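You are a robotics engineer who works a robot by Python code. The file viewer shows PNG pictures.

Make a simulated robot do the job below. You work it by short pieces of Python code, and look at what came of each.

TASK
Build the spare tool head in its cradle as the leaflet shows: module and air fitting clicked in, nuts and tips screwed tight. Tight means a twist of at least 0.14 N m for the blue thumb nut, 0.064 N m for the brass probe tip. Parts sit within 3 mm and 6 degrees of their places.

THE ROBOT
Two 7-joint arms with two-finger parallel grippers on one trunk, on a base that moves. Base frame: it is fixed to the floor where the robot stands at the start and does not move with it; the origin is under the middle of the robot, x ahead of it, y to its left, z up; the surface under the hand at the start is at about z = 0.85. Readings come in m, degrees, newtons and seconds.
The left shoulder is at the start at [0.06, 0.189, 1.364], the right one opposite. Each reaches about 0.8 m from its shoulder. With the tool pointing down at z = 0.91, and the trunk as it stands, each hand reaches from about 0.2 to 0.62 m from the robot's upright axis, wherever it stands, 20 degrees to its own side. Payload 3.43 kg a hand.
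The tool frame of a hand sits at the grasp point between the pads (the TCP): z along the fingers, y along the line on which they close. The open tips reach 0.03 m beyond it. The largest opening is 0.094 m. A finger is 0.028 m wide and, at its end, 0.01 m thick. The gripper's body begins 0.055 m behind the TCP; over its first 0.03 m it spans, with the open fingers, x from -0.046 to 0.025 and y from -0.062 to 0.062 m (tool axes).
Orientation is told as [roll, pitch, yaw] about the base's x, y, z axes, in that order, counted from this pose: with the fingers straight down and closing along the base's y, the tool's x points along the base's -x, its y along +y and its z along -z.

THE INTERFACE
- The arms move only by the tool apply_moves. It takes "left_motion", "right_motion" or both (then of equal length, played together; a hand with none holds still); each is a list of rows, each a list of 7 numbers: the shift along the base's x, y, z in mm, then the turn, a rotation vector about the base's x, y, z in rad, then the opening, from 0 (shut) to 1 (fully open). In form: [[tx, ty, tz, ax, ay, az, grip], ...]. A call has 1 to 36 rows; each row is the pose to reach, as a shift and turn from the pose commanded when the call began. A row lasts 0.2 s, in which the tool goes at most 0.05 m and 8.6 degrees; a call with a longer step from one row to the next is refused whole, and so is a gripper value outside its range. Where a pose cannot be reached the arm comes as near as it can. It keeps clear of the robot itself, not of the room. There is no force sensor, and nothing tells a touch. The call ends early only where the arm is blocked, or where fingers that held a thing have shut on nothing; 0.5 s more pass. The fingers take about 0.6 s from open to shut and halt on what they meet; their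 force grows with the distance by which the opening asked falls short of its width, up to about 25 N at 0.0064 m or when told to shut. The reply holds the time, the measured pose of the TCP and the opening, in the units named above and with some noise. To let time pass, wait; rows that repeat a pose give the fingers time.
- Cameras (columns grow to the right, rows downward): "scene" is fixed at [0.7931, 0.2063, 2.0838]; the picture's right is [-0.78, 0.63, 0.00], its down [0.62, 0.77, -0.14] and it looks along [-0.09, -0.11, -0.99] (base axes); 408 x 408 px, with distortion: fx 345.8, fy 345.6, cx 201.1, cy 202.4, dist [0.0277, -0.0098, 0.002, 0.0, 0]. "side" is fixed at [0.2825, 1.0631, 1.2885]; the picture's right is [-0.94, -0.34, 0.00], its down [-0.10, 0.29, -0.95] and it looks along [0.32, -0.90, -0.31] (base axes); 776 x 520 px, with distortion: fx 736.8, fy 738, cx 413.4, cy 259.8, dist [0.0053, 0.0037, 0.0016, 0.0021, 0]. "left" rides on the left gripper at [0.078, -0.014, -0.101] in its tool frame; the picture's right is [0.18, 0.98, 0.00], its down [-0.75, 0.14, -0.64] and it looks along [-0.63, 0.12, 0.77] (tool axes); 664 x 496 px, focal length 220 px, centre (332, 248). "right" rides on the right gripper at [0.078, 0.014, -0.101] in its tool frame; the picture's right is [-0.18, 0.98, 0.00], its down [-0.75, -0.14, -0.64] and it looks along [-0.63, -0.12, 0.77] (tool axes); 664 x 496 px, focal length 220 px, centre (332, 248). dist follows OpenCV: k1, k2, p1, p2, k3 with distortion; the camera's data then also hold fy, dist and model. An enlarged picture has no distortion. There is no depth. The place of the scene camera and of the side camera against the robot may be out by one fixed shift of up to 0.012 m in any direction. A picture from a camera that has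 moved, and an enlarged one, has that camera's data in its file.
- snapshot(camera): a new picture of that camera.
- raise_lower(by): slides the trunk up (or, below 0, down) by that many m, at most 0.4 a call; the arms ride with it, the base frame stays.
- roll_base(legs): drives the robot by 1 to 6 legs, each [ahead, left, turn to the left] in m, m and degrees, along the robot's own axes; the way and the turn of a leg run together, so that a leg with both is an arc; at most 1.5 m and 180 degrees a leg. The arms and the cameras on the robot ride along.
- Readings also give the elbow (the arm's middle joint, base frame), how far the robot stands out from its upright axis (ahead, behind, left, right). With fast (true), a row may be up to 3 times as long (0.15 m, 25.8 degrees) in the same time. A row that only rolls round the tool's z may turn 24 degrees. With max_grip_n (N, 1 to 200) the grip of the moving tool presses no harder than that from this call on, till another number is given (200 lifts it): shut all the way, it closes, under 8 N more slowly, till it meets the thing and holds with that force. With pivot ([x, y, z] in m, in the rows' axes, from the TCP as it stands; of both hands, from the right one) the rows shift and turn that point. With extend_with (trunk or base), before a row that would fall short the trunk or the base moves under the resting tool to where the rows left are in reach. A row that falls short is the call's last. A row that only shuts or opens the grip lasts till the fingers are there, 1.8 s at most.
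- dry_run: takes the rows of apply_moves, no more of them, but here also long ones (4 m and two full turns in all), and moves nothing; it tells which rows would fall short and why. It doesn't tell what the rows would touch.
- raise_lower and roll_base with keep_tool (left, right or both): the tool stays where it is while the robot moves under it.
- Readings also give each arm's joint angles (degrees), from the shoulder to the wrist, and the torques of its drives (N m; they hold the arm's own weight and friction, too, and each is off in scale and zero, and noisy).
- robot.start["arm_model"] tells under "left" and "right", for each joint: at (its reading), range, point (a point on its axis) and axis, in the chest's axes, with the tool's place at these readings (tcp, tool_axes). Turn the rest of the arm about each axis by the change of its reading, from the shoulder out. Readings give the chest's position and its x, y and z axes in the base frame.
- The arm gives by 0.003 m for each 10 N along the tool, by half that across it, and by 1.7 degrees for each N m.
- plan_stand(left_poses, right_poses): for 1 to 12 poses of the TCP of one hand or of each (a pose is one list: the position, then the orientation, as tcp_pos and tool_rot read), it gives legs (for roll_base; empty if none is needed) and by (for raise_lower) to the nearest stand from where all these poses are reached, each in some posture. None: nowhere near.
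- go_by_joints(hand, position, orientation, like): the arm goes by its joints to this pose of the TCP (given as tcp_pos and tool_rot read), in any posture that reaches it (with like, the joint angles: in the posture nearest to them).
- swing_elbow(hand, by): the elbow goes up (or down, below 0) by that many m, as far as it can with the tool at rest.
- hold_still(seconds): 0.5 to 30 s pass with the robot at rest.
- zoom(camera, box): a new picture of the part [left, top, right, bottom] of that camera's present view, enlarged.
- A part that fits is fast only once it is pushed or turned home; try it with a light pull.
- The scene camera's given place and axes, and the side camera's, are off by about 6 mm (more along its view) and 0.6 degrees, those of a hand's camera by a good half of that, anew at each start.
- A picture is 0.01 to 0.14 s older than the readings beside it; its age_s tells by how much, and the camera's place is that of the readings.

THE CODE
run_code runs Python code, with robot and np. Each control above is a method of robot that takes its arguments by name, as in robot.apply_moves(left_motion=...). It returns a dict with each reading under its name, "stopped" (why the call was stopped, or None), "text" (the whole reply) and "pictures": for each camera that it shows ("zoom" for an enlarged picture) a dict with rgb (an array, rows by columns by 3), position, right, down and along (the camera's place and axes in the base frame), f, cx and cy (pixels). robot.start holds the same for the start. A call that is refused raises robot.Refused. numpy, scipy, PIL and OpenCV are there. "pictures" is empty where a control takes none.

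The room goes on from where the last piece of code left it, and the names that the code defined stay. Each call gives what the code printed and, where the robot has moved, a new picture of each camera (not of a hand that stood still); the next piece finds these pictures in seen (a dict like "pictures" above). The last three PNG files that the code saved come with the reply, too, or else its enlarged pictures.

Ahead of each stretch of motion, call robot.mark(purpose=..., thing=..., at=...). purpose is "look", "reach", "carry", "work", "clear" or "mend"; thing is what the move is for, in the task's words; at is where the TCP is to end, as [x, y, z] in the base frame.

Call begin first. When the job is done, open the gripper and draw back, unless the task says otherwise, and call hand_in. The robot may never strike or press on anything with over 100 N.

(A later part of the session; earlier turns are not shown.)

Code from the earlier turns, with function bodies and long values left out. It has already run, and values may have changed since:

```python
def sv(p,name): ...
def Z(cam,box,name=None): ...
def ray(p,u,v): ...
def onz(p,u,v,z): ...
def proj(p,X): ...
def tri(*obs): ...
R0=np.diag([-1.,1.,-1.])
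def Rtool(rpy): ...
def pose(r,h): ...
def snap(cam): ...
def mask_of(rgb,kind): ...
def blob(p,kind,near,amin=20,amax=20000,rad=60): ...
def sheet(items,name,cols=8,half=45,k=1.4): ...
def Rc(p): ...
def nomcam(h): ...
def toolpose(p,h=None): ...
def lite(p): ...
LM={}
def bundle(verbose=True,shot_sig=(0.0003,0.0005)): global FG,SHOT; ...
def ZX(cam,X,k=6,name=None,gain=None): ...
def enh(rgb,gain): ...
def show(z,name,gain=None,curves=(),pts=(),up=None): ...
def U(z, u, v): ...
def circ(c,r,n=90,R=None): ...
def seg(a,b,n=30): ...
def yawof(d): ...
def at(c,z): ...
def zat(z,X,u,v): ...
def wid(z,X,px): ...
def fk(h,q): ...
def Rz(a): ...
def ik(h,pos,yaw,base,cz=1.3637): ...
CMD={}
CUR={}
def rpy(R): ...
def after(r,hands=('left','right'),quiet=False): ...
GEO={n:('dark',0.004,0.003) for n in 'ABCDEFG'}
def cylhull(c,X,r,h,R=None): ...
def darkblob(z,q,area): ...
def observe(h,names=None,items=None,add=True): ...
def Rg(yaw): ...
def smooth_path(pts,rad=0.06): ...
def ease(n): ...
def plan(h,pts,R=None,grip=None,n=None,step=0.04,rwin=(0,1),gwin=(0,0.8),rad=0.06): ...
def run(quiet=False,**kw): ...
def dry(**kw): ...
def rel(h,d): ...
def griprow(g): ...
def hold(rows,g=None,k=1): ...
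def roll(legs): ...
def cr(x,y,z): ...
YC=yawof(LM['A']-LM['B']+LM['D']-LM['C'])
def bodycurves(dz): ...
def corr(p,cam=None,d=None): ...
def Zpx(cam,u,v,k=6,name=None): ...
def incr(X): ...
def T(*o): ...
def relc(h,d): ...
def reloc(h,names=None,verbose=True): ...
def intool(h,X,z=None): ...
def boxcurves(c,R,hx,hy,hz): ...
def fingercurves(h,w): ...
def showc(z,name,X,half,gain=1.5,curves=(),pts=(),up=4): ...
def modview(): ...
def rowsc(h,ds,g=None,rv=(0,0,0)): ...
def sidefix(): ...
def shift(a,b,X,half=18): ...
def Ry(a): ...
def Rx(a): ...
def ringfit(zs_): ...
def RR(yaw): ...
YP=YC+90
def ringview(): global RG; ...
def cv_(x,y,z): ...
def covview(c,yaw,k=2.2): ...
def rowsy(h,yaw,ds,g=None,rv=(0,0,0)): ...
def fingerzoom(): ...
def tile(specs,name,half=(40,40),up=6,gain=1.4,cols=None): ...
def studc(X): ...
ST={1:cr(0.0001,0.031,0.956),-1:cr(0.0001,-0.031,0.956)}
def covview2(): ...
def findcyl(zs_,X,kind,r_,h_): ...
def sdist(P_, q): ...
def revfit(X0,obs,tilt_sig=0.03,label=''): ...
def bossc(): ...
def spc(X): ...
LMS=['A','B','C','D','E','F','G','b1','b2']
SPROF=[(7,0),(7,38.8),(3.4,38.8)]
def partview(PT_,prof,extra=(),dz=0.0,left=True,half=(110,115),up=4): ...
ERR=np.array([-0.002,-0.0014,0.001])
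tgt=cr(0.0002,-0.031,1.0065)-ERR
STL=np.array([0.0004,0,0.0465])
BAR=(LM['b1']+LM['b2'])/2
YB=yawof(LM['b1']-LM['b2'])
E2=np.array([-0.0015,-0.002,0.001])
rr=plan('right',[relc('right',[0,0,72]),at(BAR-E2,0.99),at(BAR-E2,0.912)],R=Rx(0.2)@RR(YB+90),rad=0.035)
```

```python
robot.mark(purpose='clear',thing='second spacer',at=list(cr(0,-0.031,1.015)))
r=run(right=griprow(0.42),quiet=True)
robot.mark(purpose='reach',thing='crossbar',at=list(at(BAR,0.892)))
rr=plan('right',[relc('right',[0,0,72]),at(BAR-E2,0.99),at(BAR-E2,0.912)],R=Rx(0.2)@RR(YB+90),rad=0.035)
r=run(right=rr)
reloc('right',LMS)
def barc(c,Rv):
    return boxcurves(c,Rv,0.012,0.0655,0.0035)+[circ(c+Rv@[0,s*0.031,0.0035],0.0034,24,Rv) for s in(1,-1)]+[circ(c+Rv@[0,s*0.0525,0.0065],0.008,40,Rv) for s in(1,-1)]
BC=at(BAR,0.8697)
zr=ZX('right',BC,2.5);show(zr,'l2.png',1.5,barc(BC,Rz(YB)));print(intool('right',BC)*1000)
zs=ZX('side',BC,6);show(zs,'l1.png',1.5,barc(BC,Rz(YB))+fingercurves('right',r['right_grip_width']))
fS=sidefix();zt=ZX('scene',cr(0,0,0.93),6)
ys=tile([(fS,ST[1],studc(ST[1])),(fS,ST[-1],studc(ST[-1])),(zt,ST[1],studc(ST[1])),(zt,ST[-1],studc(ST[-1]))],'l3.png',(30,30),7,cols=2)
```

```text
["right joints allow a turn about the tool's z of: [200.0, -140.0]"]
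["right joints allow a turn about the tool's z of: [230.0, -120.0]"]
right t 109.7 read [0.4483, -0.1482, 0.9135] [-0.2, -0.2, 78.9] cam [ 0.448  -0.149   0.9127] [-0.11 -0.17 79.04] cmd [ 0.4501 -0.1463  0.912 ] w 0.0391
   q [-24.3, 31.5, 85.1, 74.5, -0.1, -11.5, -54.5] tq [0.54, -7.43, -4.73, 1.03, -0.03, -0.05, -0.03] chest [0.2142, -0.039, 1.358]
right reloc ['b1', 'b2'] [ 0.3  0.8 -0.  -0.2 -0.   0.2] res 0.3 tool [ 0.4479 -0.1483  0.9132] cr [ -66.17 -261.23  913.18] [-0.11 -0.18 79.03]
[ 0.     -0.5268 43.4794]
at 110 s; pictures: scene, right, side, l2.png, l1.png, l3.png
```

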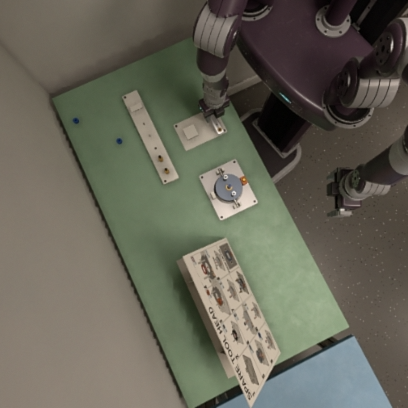

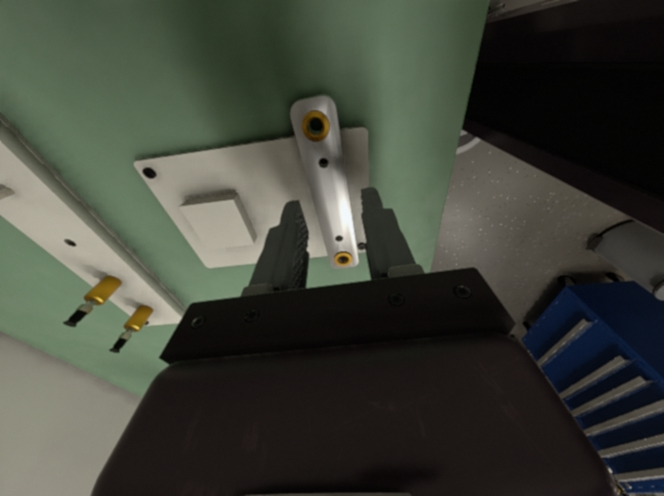

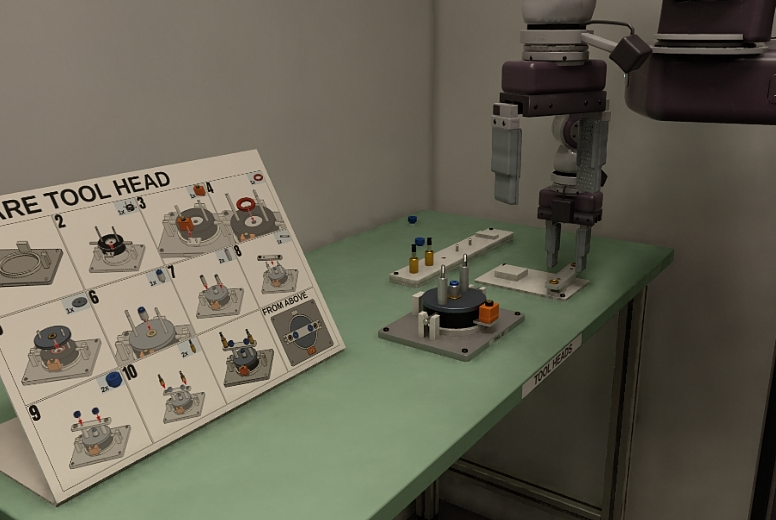

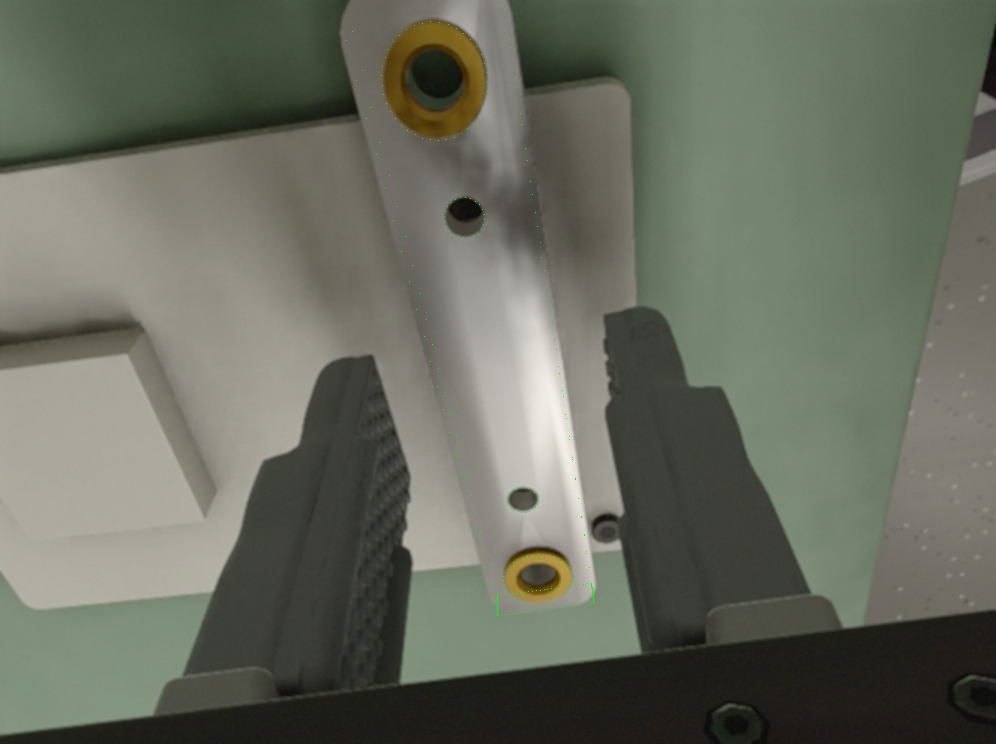

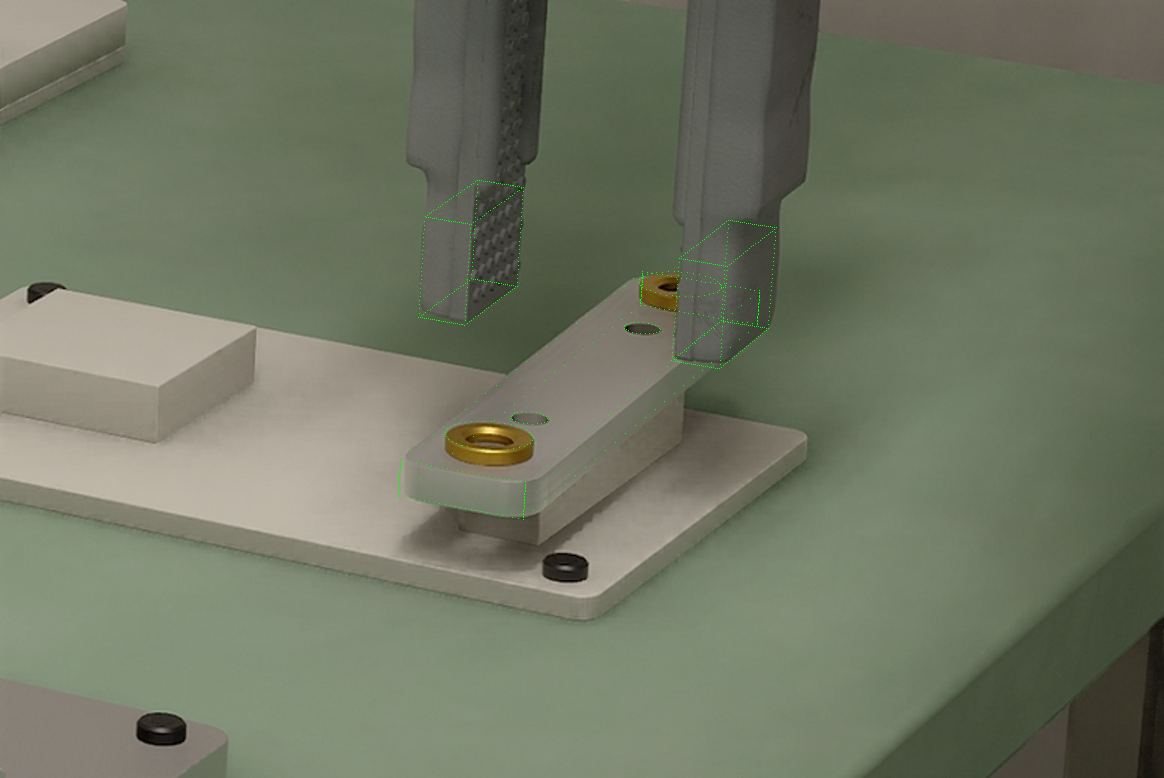

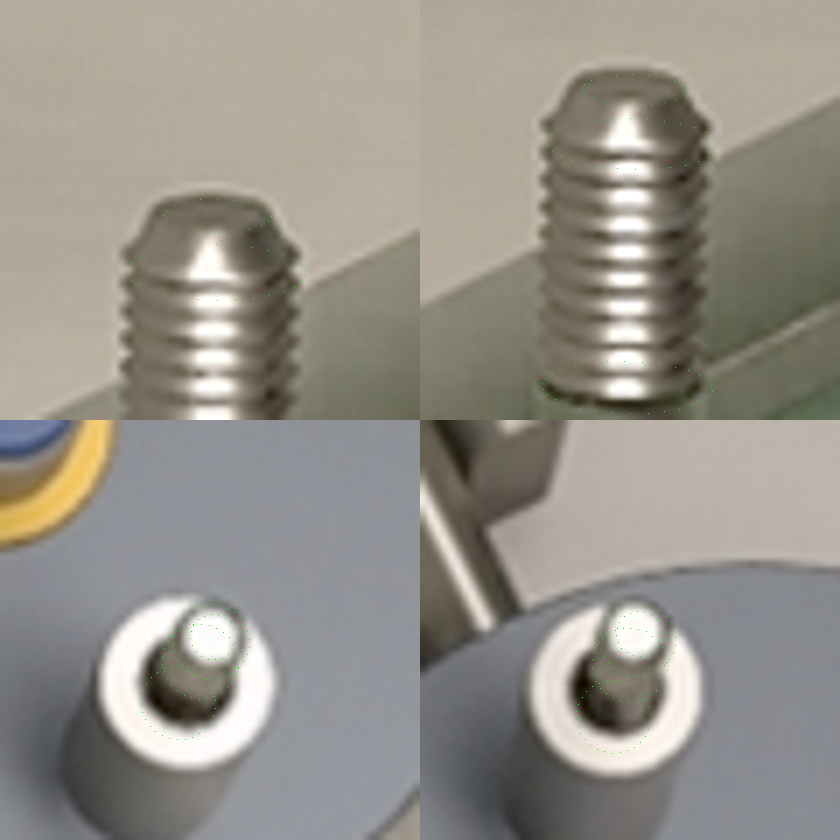

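```python
ST[1]=T((ys[0],211,211),(ys[2],212,214));ST[-1]=T((ys[1],206,88),(ys[3],214,213))
LMS=['A','B','C','D','E','F','G']
r=run(right=hold(plan('right',[relc('right',[0.4,0,-21])],n=4),0),max_grip_n=200)
reloc('right');BT=intool('right',BC);print(BT*1000);BT[1]=0
GEO.pop('b1');GEO.pop('b2')
robot.mark(purpose='carry',thing='crossbar',at=list(cr(0,0,0.964)))
tgt=at((ST[1]+ST[-1])/2,0.9595+0.0035+BT[2])+Rz(YC)@[0,BT[0],0]-ERR
rr=plan('right',[rel('right',[3,8,112]),at(tgt,1.012),tgt],R=Rx(0.55)@Ry(-0.2)@RR(YP+0.2),n=15,rad=0.04)
r=run(right=rr)
reloc('right',LMS)
def barview():
    t,R=CUR['right'];c=t+R@BT;Rv=R@R0@Rz(-90)
    zr=ZX('right',c+Rv@[0,-0.01,0],2.4);show(zr,'l2.png',1.5,barc(c,Rv)+studc(ST[-1])[:3]);zs=ZX('side',c-[0,0,0.015],6);show(zs,'l1.png',1.5,barc(c,Rv)+fingercurves('right',r['right_grip_width']))
    print('holes',[incr(c+Rv@[0,s*0.031,-0.0035]) for s in(1,-1)])
    for s in(1,-1):
        try: findcyl((zs,zr),c+Rv@[0,s*0.0525,0.005],'brass',0.008,0.003)
        except Exception as e: print(e)
    return zs,zr
zs,zr=barview()
```

```text
cr [  0.26  30.84 956.13] [0.17, 0.17]
  cr [  0.49 -31.23 955.95] [0.06, 0.06]
["right joints allow a turn about the tool's z of: [230.0, -120.0]"]
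right t 111.2 read [0.4479, -0.15, 0.892] [0.0, 0.0, 78.9] cam [ 0.4482 -0.1484  0.892 ] [ 0.09  0.12 78.98] cmd [ 0.4505 -0.1464  0.891 ] w 0.0254
   q [-24.2, 37.8, 84.6, 69.5, 0.0, -12.0, -54.8] tq [0.29, -8.53, -4.06, 0.97, 0.06, -0.03, -0.08] chest [0.2142, -0.039, 1.358]
right reloc ['b2'] [-0.3 -0.7 -0.3  0.1 -0.1 -0. ] res 0.2 tool [ 0.4482 -0.1492  0.8918] cr [ -65.75 -262.04  891.8 ] [ 0.08  0.13 78.98]
[-1.0123 -0.26   22.1014]
["right joints allow a turn about the tool's z of: [200.0, -140.0]"]
right t 114.6 read [0.5754, 0.0879, 0.9862] [-0.5, 0.0, 76.2] cam [0.5755 0.0877 0.9854] [-0.46  0.03 76.27] cmd [0.5766 0.0897 0.9841] w 0.0254
   q [-46.5, 54.7, 34.1, 66.3, -0.8, 24.5, -29.0] tq [0.33, -14.96, -9.11, -1.99, -0.06, -0.05, 0.0] chest [0.2146, -0.0377, 1.3621]
right reloc ['A', 'B', 'C', 'F'] [ 1.1  0.8  0.3 -0.4  0.4  0.2] res 0.9 tool [0.5748 0.0889 0.9857] cr [  0.44  -0.57 985.67] [-0.44  0.   76.27]
holes [array([  0.6 ,  31.44, 960.07]), array([  0.67, -30.56, 960.07])]
side none
right 0.81; [0.616  0.219  0.8933] [  9.44 135.62 893.28] [0.0]
side none
right 0.92; Singular matrix
at 115 s; pictures: scene, right, side, l2.png, l1.png
```

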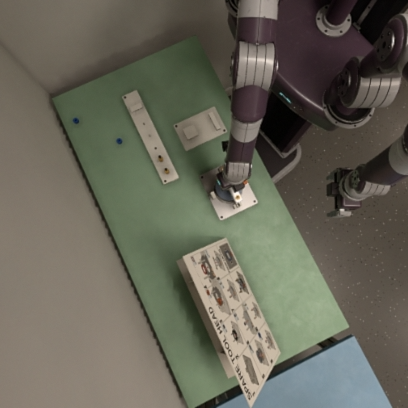

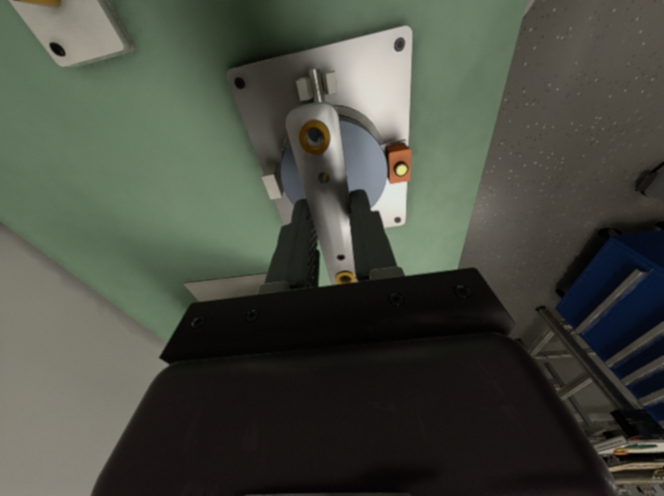

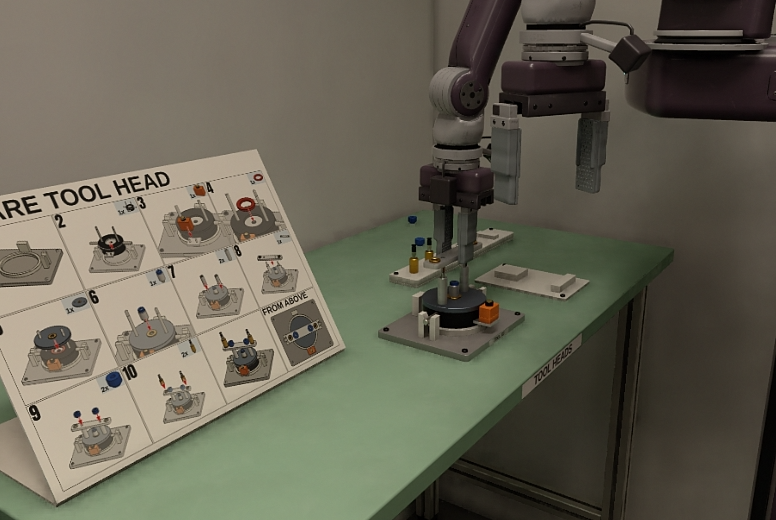

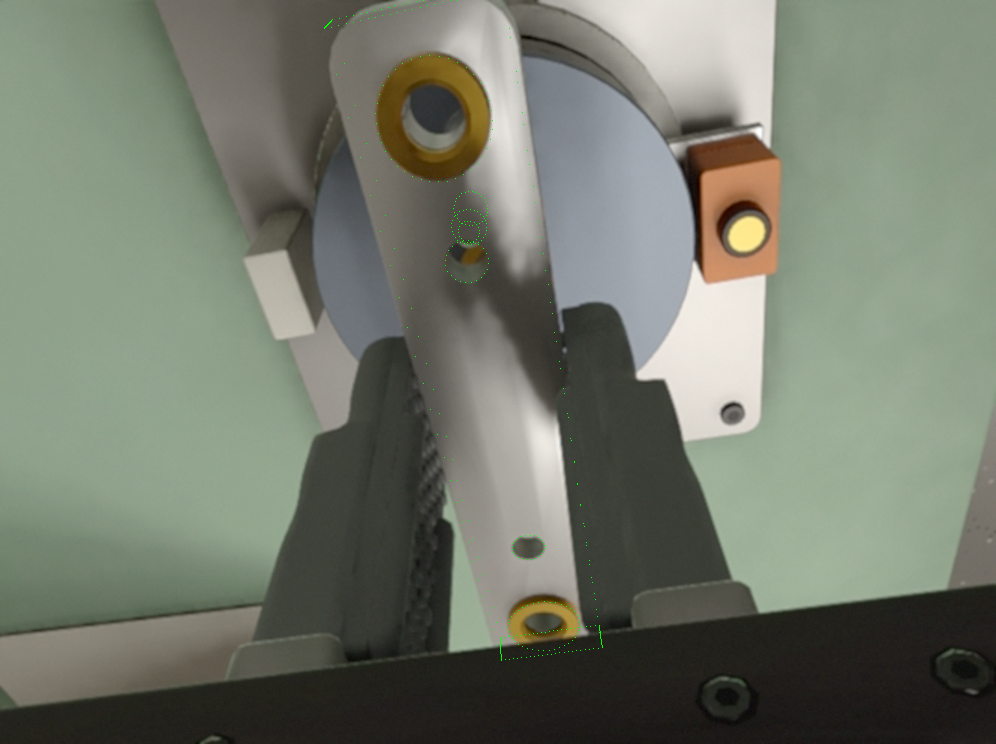

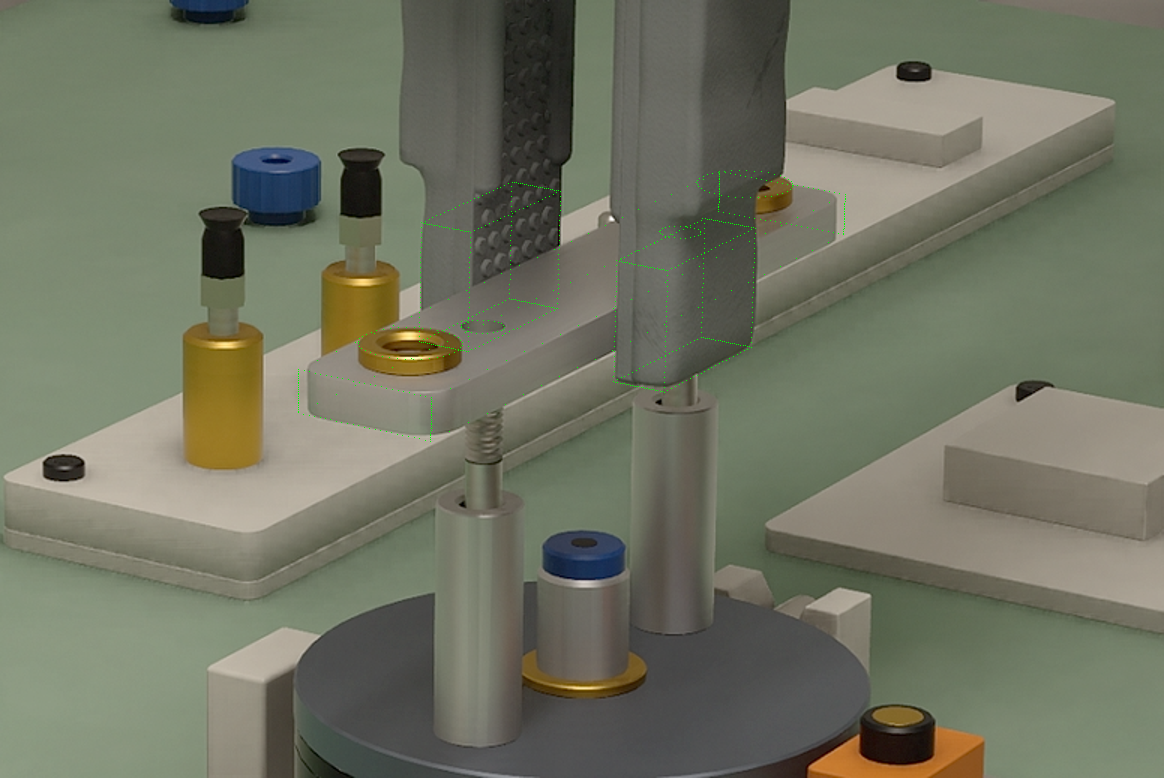

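```python
r=run(right=rowsc('right',[(-0.1,-0.25,-0.8),(-0.15,-0.45,-2.5),(-0.15,-0.45,-6),(-0.15,-0.45,-10.5)]))
reloc('right',LMS);zs,zr=barview()
```

```text
["right joints allow a turn about the tool's z of: [200.0, -140.0]"]
right t 115.9 read [0.5751, 0.0866, 0.9752] [-0.5, 0.0, 76.3] cam [0.5747 0.0867 0.9743] [-0.48  0.03 76.26] cmd [0.5763 0.0893 0.9736] w 0.0254
   q [-46.5, 56.5, 34.1, 65.1, -0.9, 23.9, -29.0] tq [0.78, -14.91, -8.95, -1.82, -0.05, -0.06, -0.06] chest [0.2147, -0.0375, 1.3621]
right reloc ['A', 'B', 'C', 'F'] [ 0.6  1.3  0.6 -0.6  0.6  0.1] res 0.8 tool [0.5747 0.0882 0.9747] cr [  0.55  -1.25 974.68] [-0.46 -0.01 76.28]
holes [array([  0.71,  30.77, 949.08]), array([  0.79, -31.23, 949.07])]
side none
right 0.81; [ 0.4855 -0.1433  1.2296] [ -30.89 -247.39 1229.59] [0.0]
side none
right 0.92; [0.5388 0.011  1.1012] [ -15.98  -84.8  1101.15] [0.0]
at 116 s; pictures: scene, right, side, l2.png, l1.png
```

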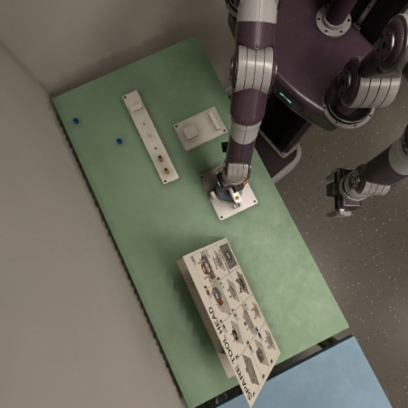

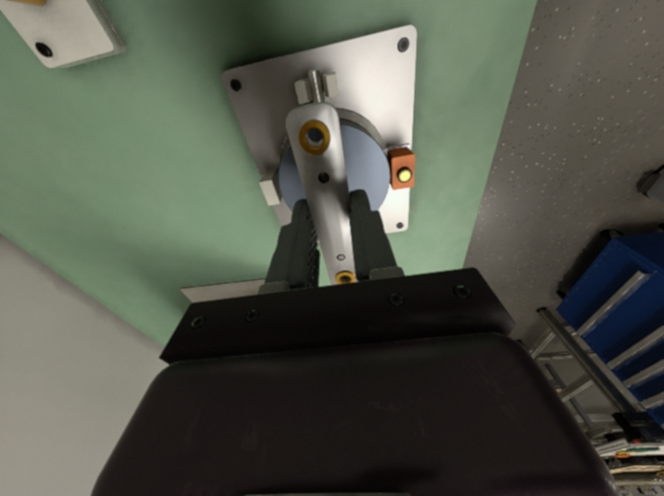

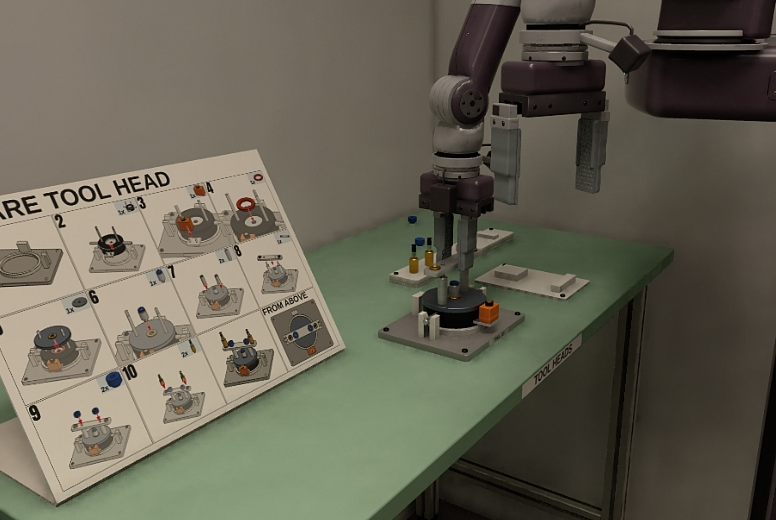

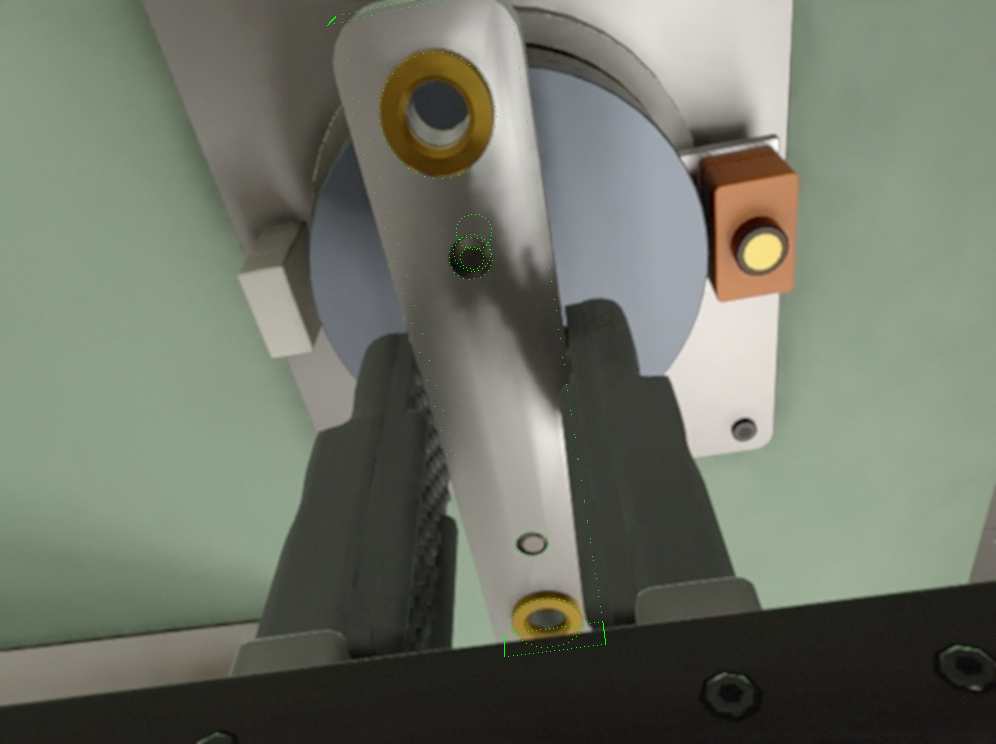

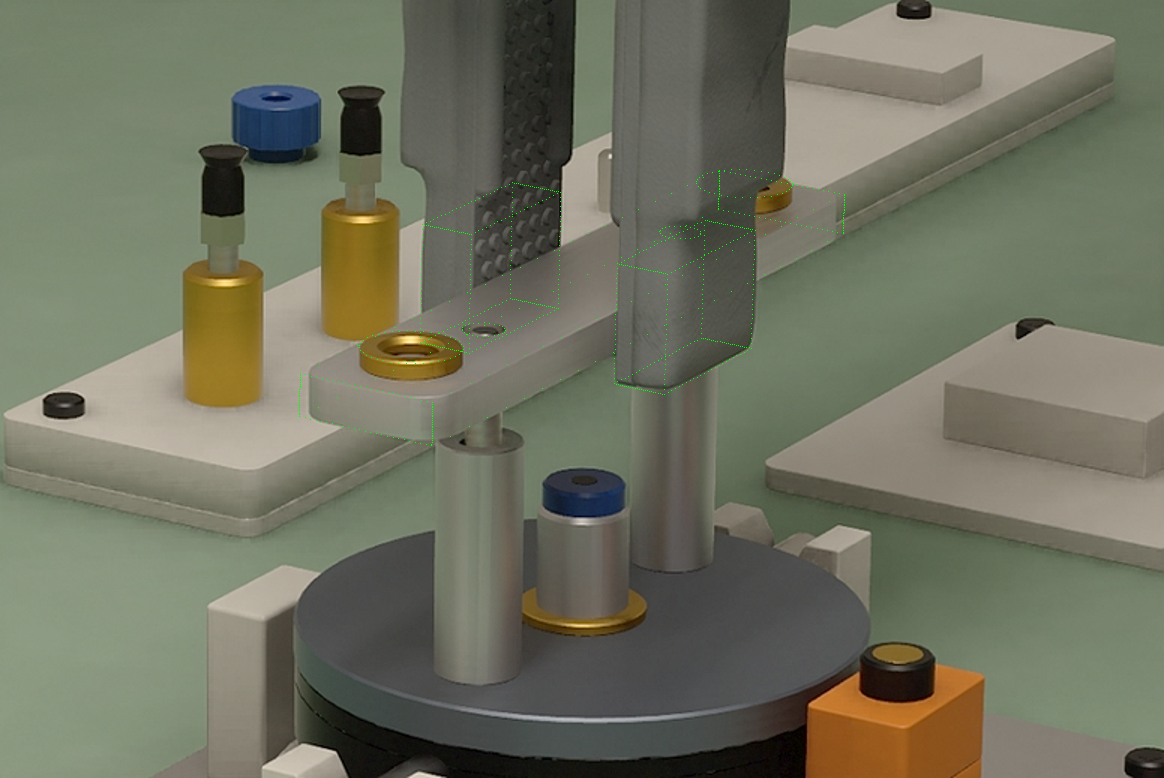

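```python
r=run(right=rowsc('right',[(-0.1,0.1,-3),(-0.2,0.1,-7.5),(-0.2,0.1,-11.4)]))
reloc('right',LMS)
t,R=CUR['right'];print('bar bottom',(t+R@BT)[2]-0.0035)
show(sidefix(),'l1.png',1.5)
print(r['robot x, y, heading'])
base=(0.305,-0.10,0)
for p,y in [(at(LM['nut2'],0.883),-14),(at(LM['nut2'],0.98),-14),(at(LM['nut1'],0.883),108),(cr(0,0.031,0.98),76),(cr(0,-0.031,0.98),76),(cr(0,0.0525,1.03),76),(cr(0,-0.0525,0.99),76),((0.703,-0.096,0.905),76),((0.692,-0.145,0.905),76)]: print(np.round(p,3),ik('right',p,y,base,1.362))
print(ik('left',CUR['left'][0],-42,base,1.362))
s_=Z('scene',[200,0,408,208]);s_['cam']='scene';show(s_,'l2.png',1.5,[seg([0.215+a,-0.2,z],[0.215+a,0.15,z],100) for a in(0.1,0.15) for z in(1.17,)])
```

```text
["right joints allow a turn about the tool's z of: [200.0, -140.0]"]
right t 116.8 read [0.5768, 0.0867, 0.9646] [-0.5, 0.1, 76.2] cam [0.5745 0.088  0.9624] [-0.37  0.14 76.3 ] cmd [0.5761 0.0895 0.9622] w 0.0254
   q [-46.5, 58.7, 33.8, 63.6, -1.0, 23.7, -28.8] tq [0.29, -14.27, -8.82, -1.93, 0.1, -0.11, -0.11] chest [0.2145, -0.0376, 1.3621]
right reloc ['A', 'B', 'C', 'F'] [ 0.   1.4 -0.6 -0.4 -0.5  0.4] res 0.9 tool [0.5749 0.0886 0.9638] cr [  0.6   -0.81 963.78] [-0.38  0.12 76.26]
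bar bottom 0.9381816768704991
[0.2125, -0.038, 0.1]
[ 0.84  -0.464  0.883] (array([ 20., 101.,  -2.,  40.,  -0.,  41.,  -6.]), 0.0)
[ 0.84  -0.464  0.98 ] (array([20., 78.,  6., 59., -0., 37., -6.]), 0.0)
[ 0.765 -0.301  0.883] (array([   2.,   78.,   18.,   72.,    0.,   13., -110.]), 0.0)
[0.582 0.12  0.98 ] (array([-62.,  68.,  13.,  72.,   0.,  27., -14.]), 0.0)
[0.567 0.059 0.98 ] (array([-60.,  59.,  21.,  85.,   0.,  15., -17.]), 0.0)
[0.587 0.141 1.03 ] (array([-62.,  64.,  11.,  71.,   0.,  34., -14.]), 0.0)
[0.562 0.039 0.99 ] (array([-59.,  55.,  23.,  90.,   0.,  12., -18.]), 0.0)
[ 0.703 -0.096  0.905] (array([-30.,  72.,  21.,  77.,   0.,  10., -47.]), 0.0)
[ 0.692 -0.145  0.905] (array([-24.,  68.,  25.,  82.,   1.,   4., -53.]), 0.0)
(array([  78.,   12.,   31.,  131.,   -1.,    6., -119.]), 0.0)
at 117 s; pictures: scene, right, side, l1.png, l2.png
```

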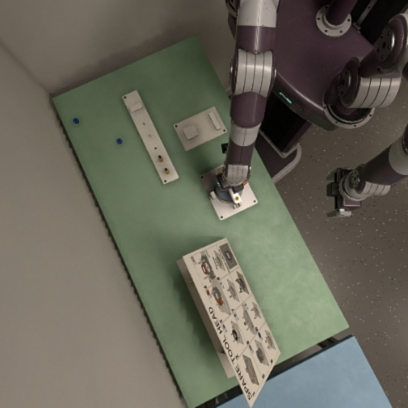

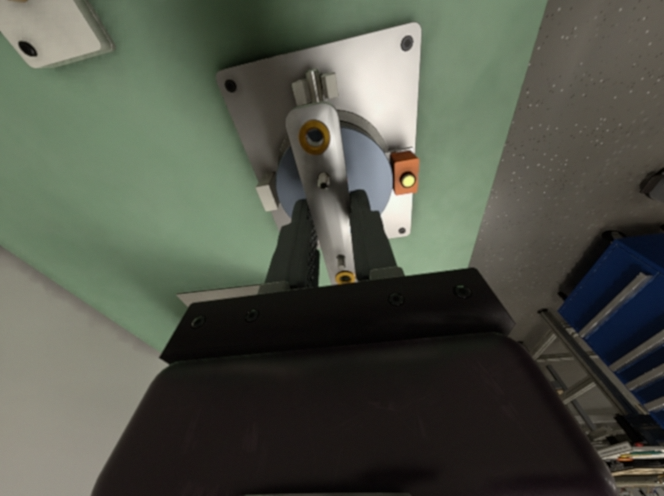

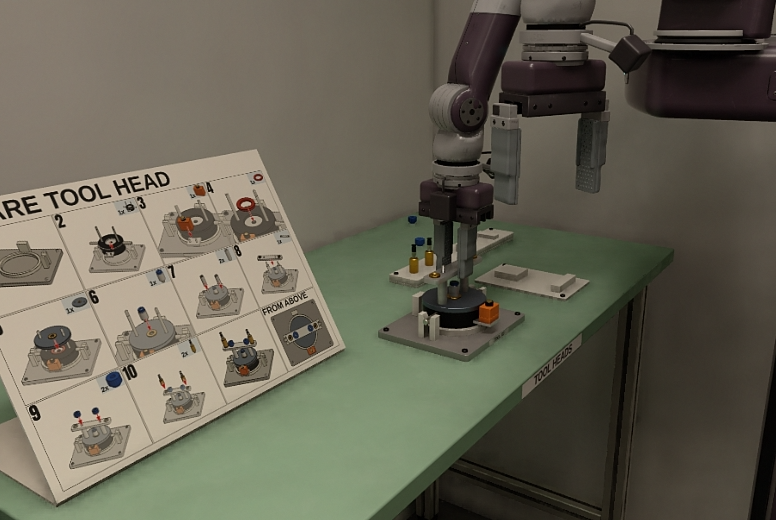

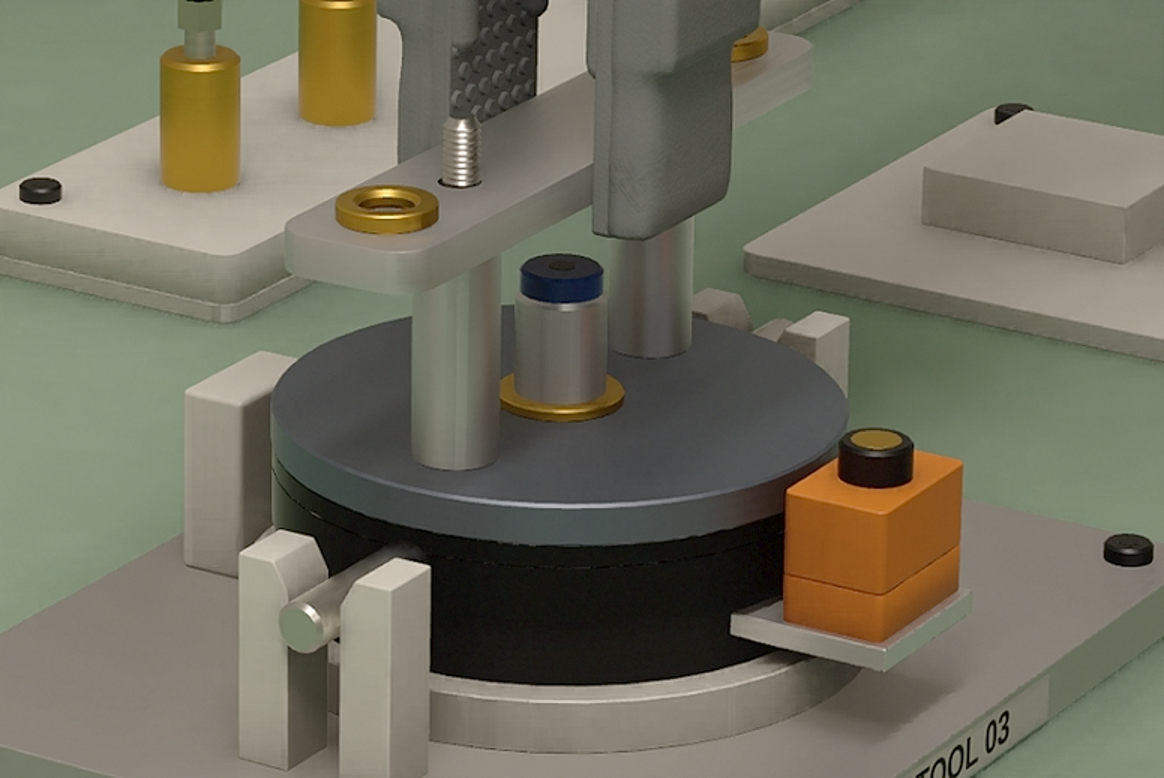

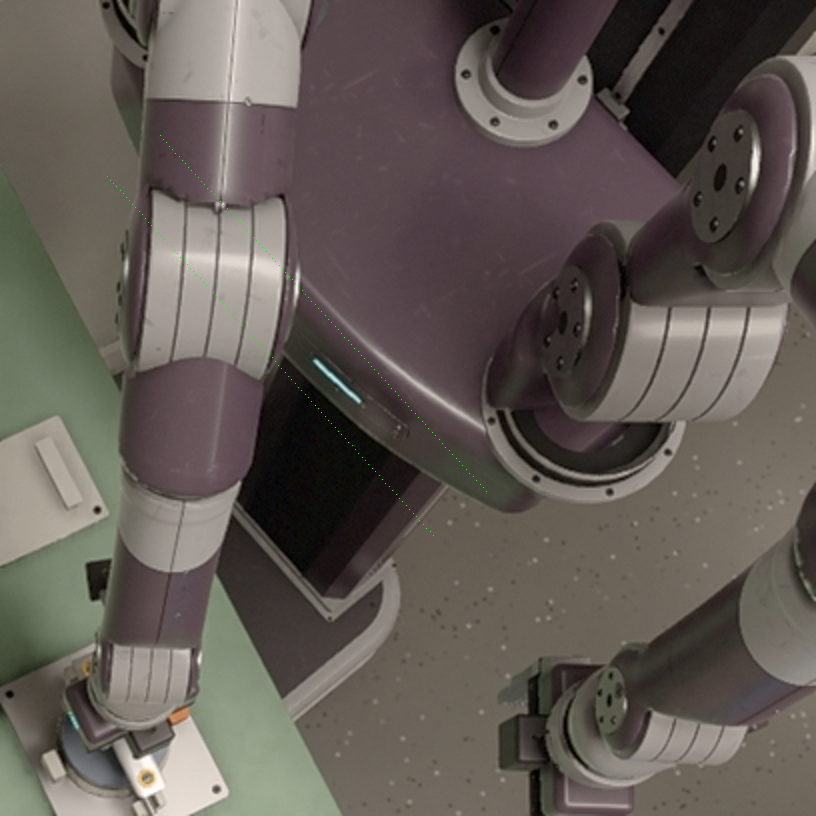

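```python
CMD['right']=(CMD['right'][0],CMD['right'][1]@R0.T@Ry(0.42)@R0)
def RR(yaw): return Rg(yaw+0.15)
robot.mark(purpose='clear',thing='crossbar',at=list(cr(0,0,1.02)))
r=run(right=griprow(0.40),quiet=True)
N1=LM['nut1'].copy()
robot.mark(purpose='reach',thing='first blue thumb nut',at=list(at(N1,0.8835)))
E2=np.array([-0.002,-0.002,0.0012])
rr=plan('right',[relc('right',[0,0,58]),at(N1-E2,0.99),at(N1-E2,0.902)],R=RR(108),rwin=(0.12,0.9),rad=0.04);print(len(rr));dry(right=rr)
r=run(right=rr)
reloc('right',LMS)
def nutc(X): return [circ(X+[0,0,zz],rr_,50) for rr_,zz in[(0.006,0),(0.0101,0.004),(0.0101,0.014),(0.0035,0.014)]]
zr=ZX('right',N1,5);show(zr,'l2.png',1.7,nutc(at(N1,0.8487)));print(intool('right',N1)*1000)
zs=showc(ZX('side',N1,6),'l1.png',N1+[0,0,0.01],(120,100),1.7,nutc(at(N1,0.8487))+fingercurves('right',r['right_grip_width']))
fS=ZX('side',cr(0,0,0.94),6);zt=ZX('scene',cr(0,0,0.94),6)
BO={s:findcyl((fS,zt),cr(0.0005,s*0.0525,0.9465),'brass',0.008,0.003) for s in(1,-1)}
ys=tile([(fS,ST[1],studc(ST[1])),(fS,ST[-1],studc(ST[-1])),(zt,ST[1],studc(ST[1])),(zt,ST[-1],studc(ST[-1]))],'l3.png',(30,30),7,cols=2)
```

```text
["right joints allow a turn about the tool's z of: [200.0, -140.0]"]
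19
every row is in reach
["right joints allow a turn about the tool's z of: [280.0, -50.0]"]
right t 122.2 read [0.7644, -0.3015, 0.9031] [-0.2, -0.2, 108.0] cam [ 0.7646 -0.3023  0.9014] [ -0.16  -0.23 108.03] cmd [ 0.767  -0.2991  0.902 ] w 0.0372
   q [8.6, 85.4, 18.4, 39.1, 0.4, 37.0, -117.0] tq [0.32, -16.21, -9.54, -2.94, -0.05, -0.02, -0.02] chest [0.2159, -0.039, 1.3626]
right no landmarks
[-0.905  -0.5837 43.6793]
side 0.92; scene 0.77; [0.5875 0.1406 0.9466] [  0.43  52.6  946.63] [0.13, 0.13]
side 0.9; scene 0.86; [0.5624 0.0383 0.9466] [  0.52 -52.65 946.59] [0.1, 0.1]
at 122 s; pictures: scene, right, side, l2.png, l1.png, l3.png
```

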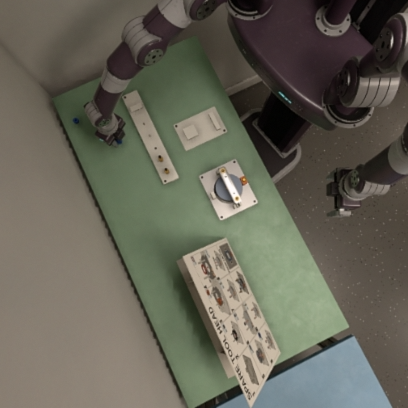

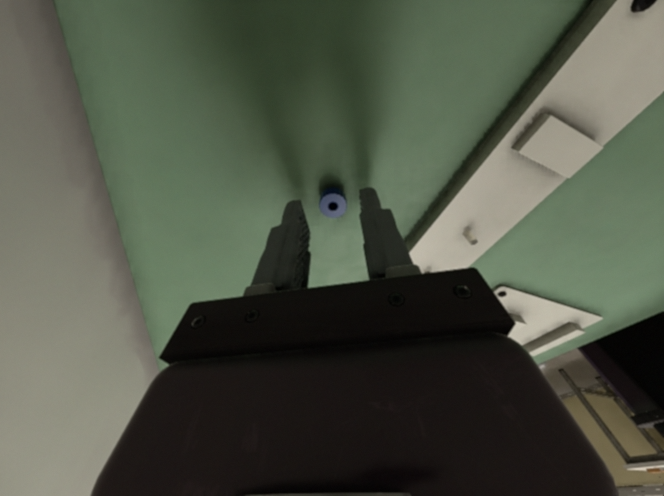

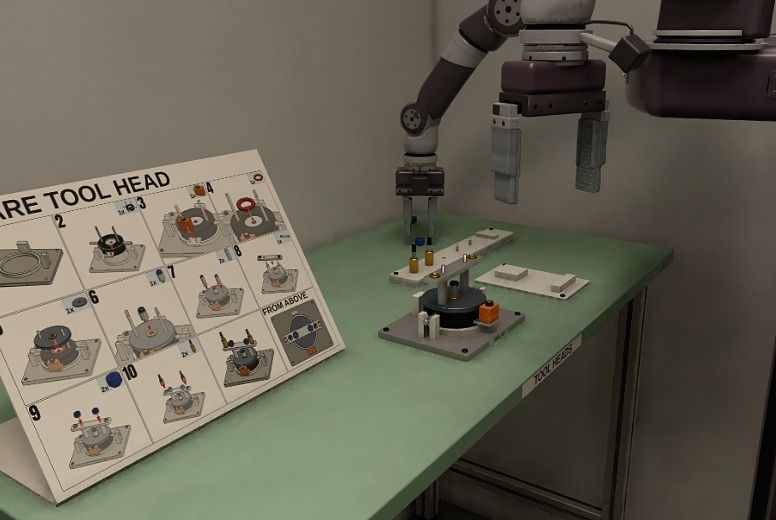

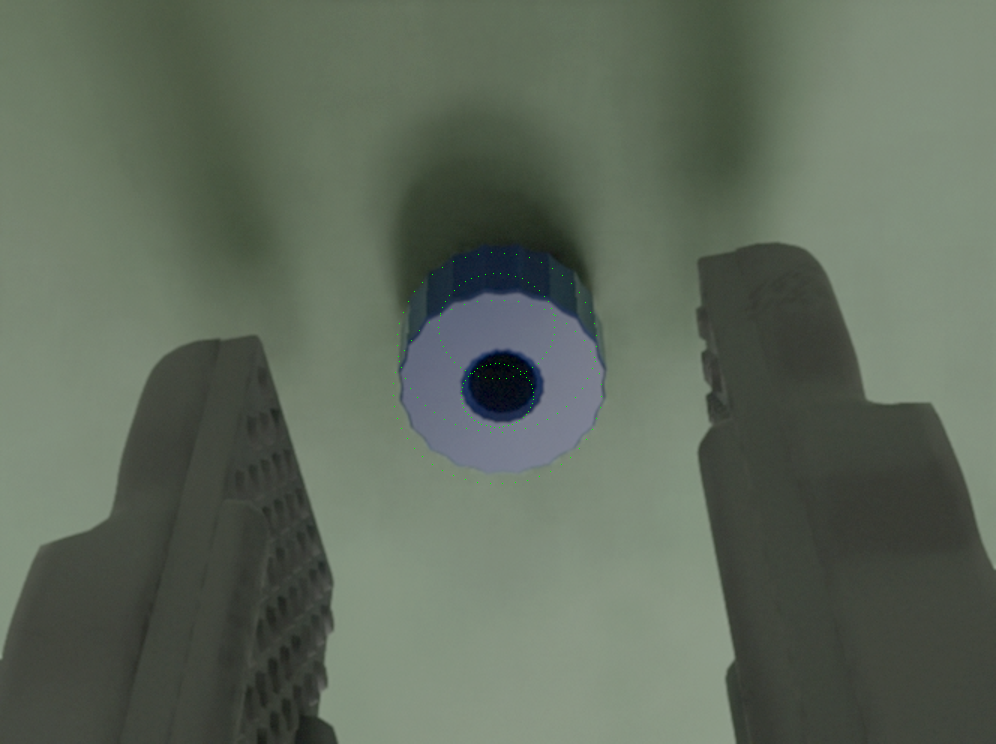

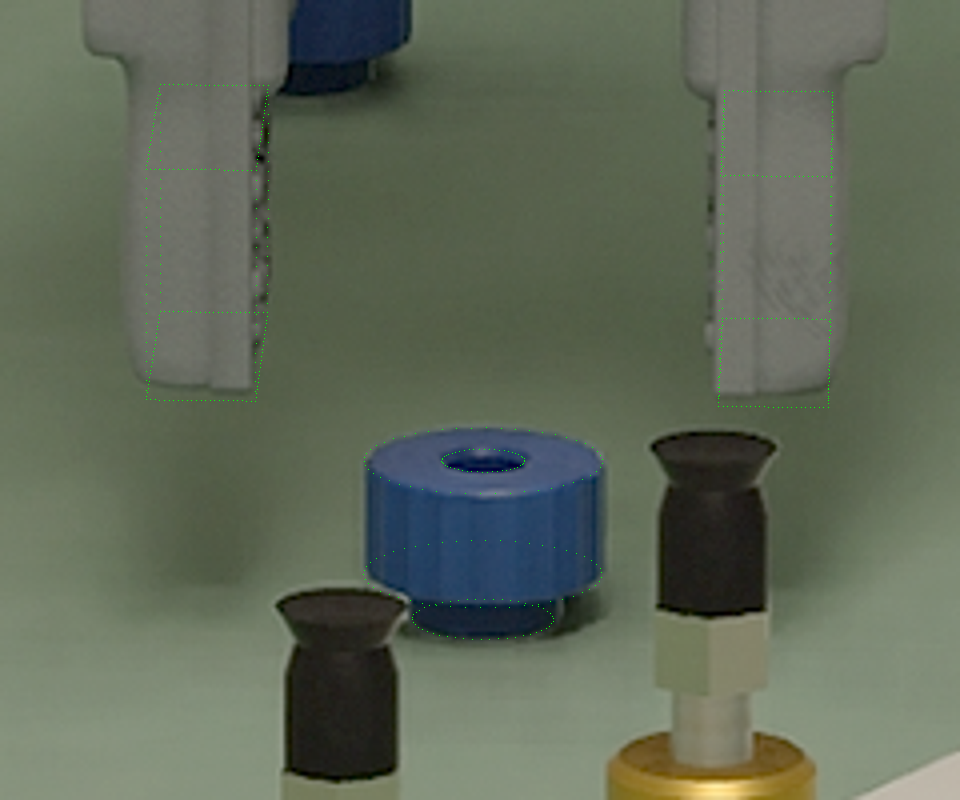

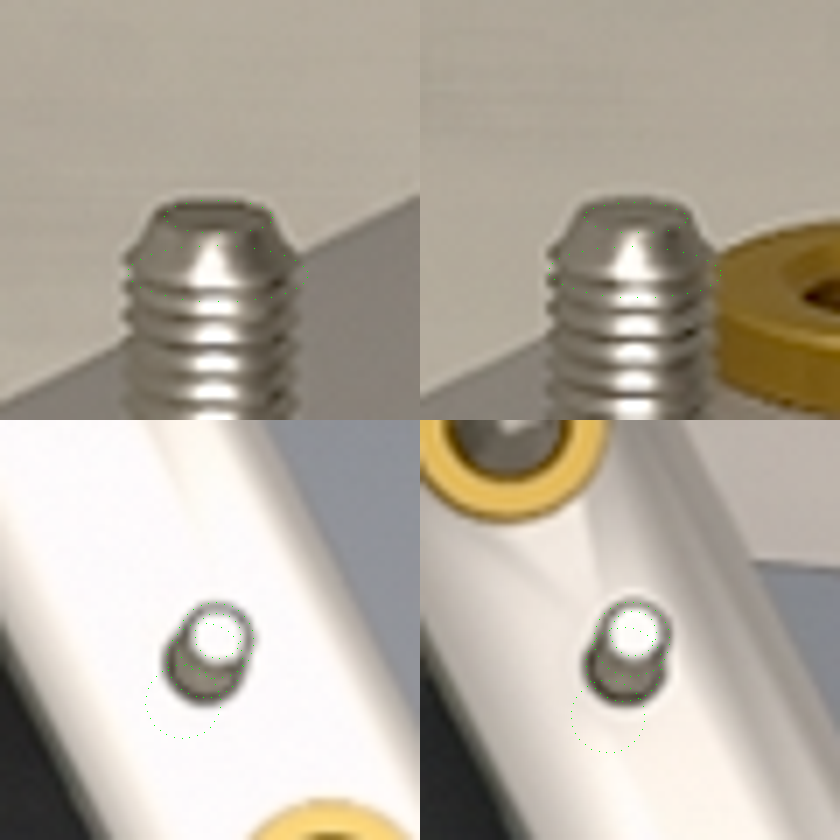

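```python
X=onz(*U(zr,502.5,385),0.8617);d=(X-(CUR['right'][0]+CUR['right'][1]@[0,0,0.025]))*1000;print(d)
GEO.pop('nut1')
r=run(right=hold(plan('right',[rel('right',[d[0],d[1],-19.0])],n=4),0),max_grip_n=200)
NT=np.array([0,0,0.0345]);NPROF=[(6,0),(10.1,4),(10.1,14),(3.9,14)]
zs,zr,zl=partview(NT,NPROF,dz=0.01,left=False)
```

```text
[ -0.1176   0.443  -14.654 ]
["right joints allow a turn about the tool's z of: [280.0, -50.0]"]
right t 124.0 read [0.7644, -0.3005, 0.883] [-0.1, -0.2, 108.0] cam [ 0.7647 -0.2994  0.8817] [ -0.01  -0.11 107.99] cmd [ 0.7668 -0.2987  0.883 ] w 0.0185
   q [8.5, 91.1, 15.6, 34.9, 0.4, 38.3, -116.8] tq [0.4, -16.3, -9.31, -2.83, 0.01, -0.08, -0.04] chest [0.2159, -0.039, 1.3626]
part origin [ 277.43 -332.36  847.16] lowest [ 277.43 -332.36  847.16]
at 124 s; pictures: scene, right, side, l1.png, l2.png
```

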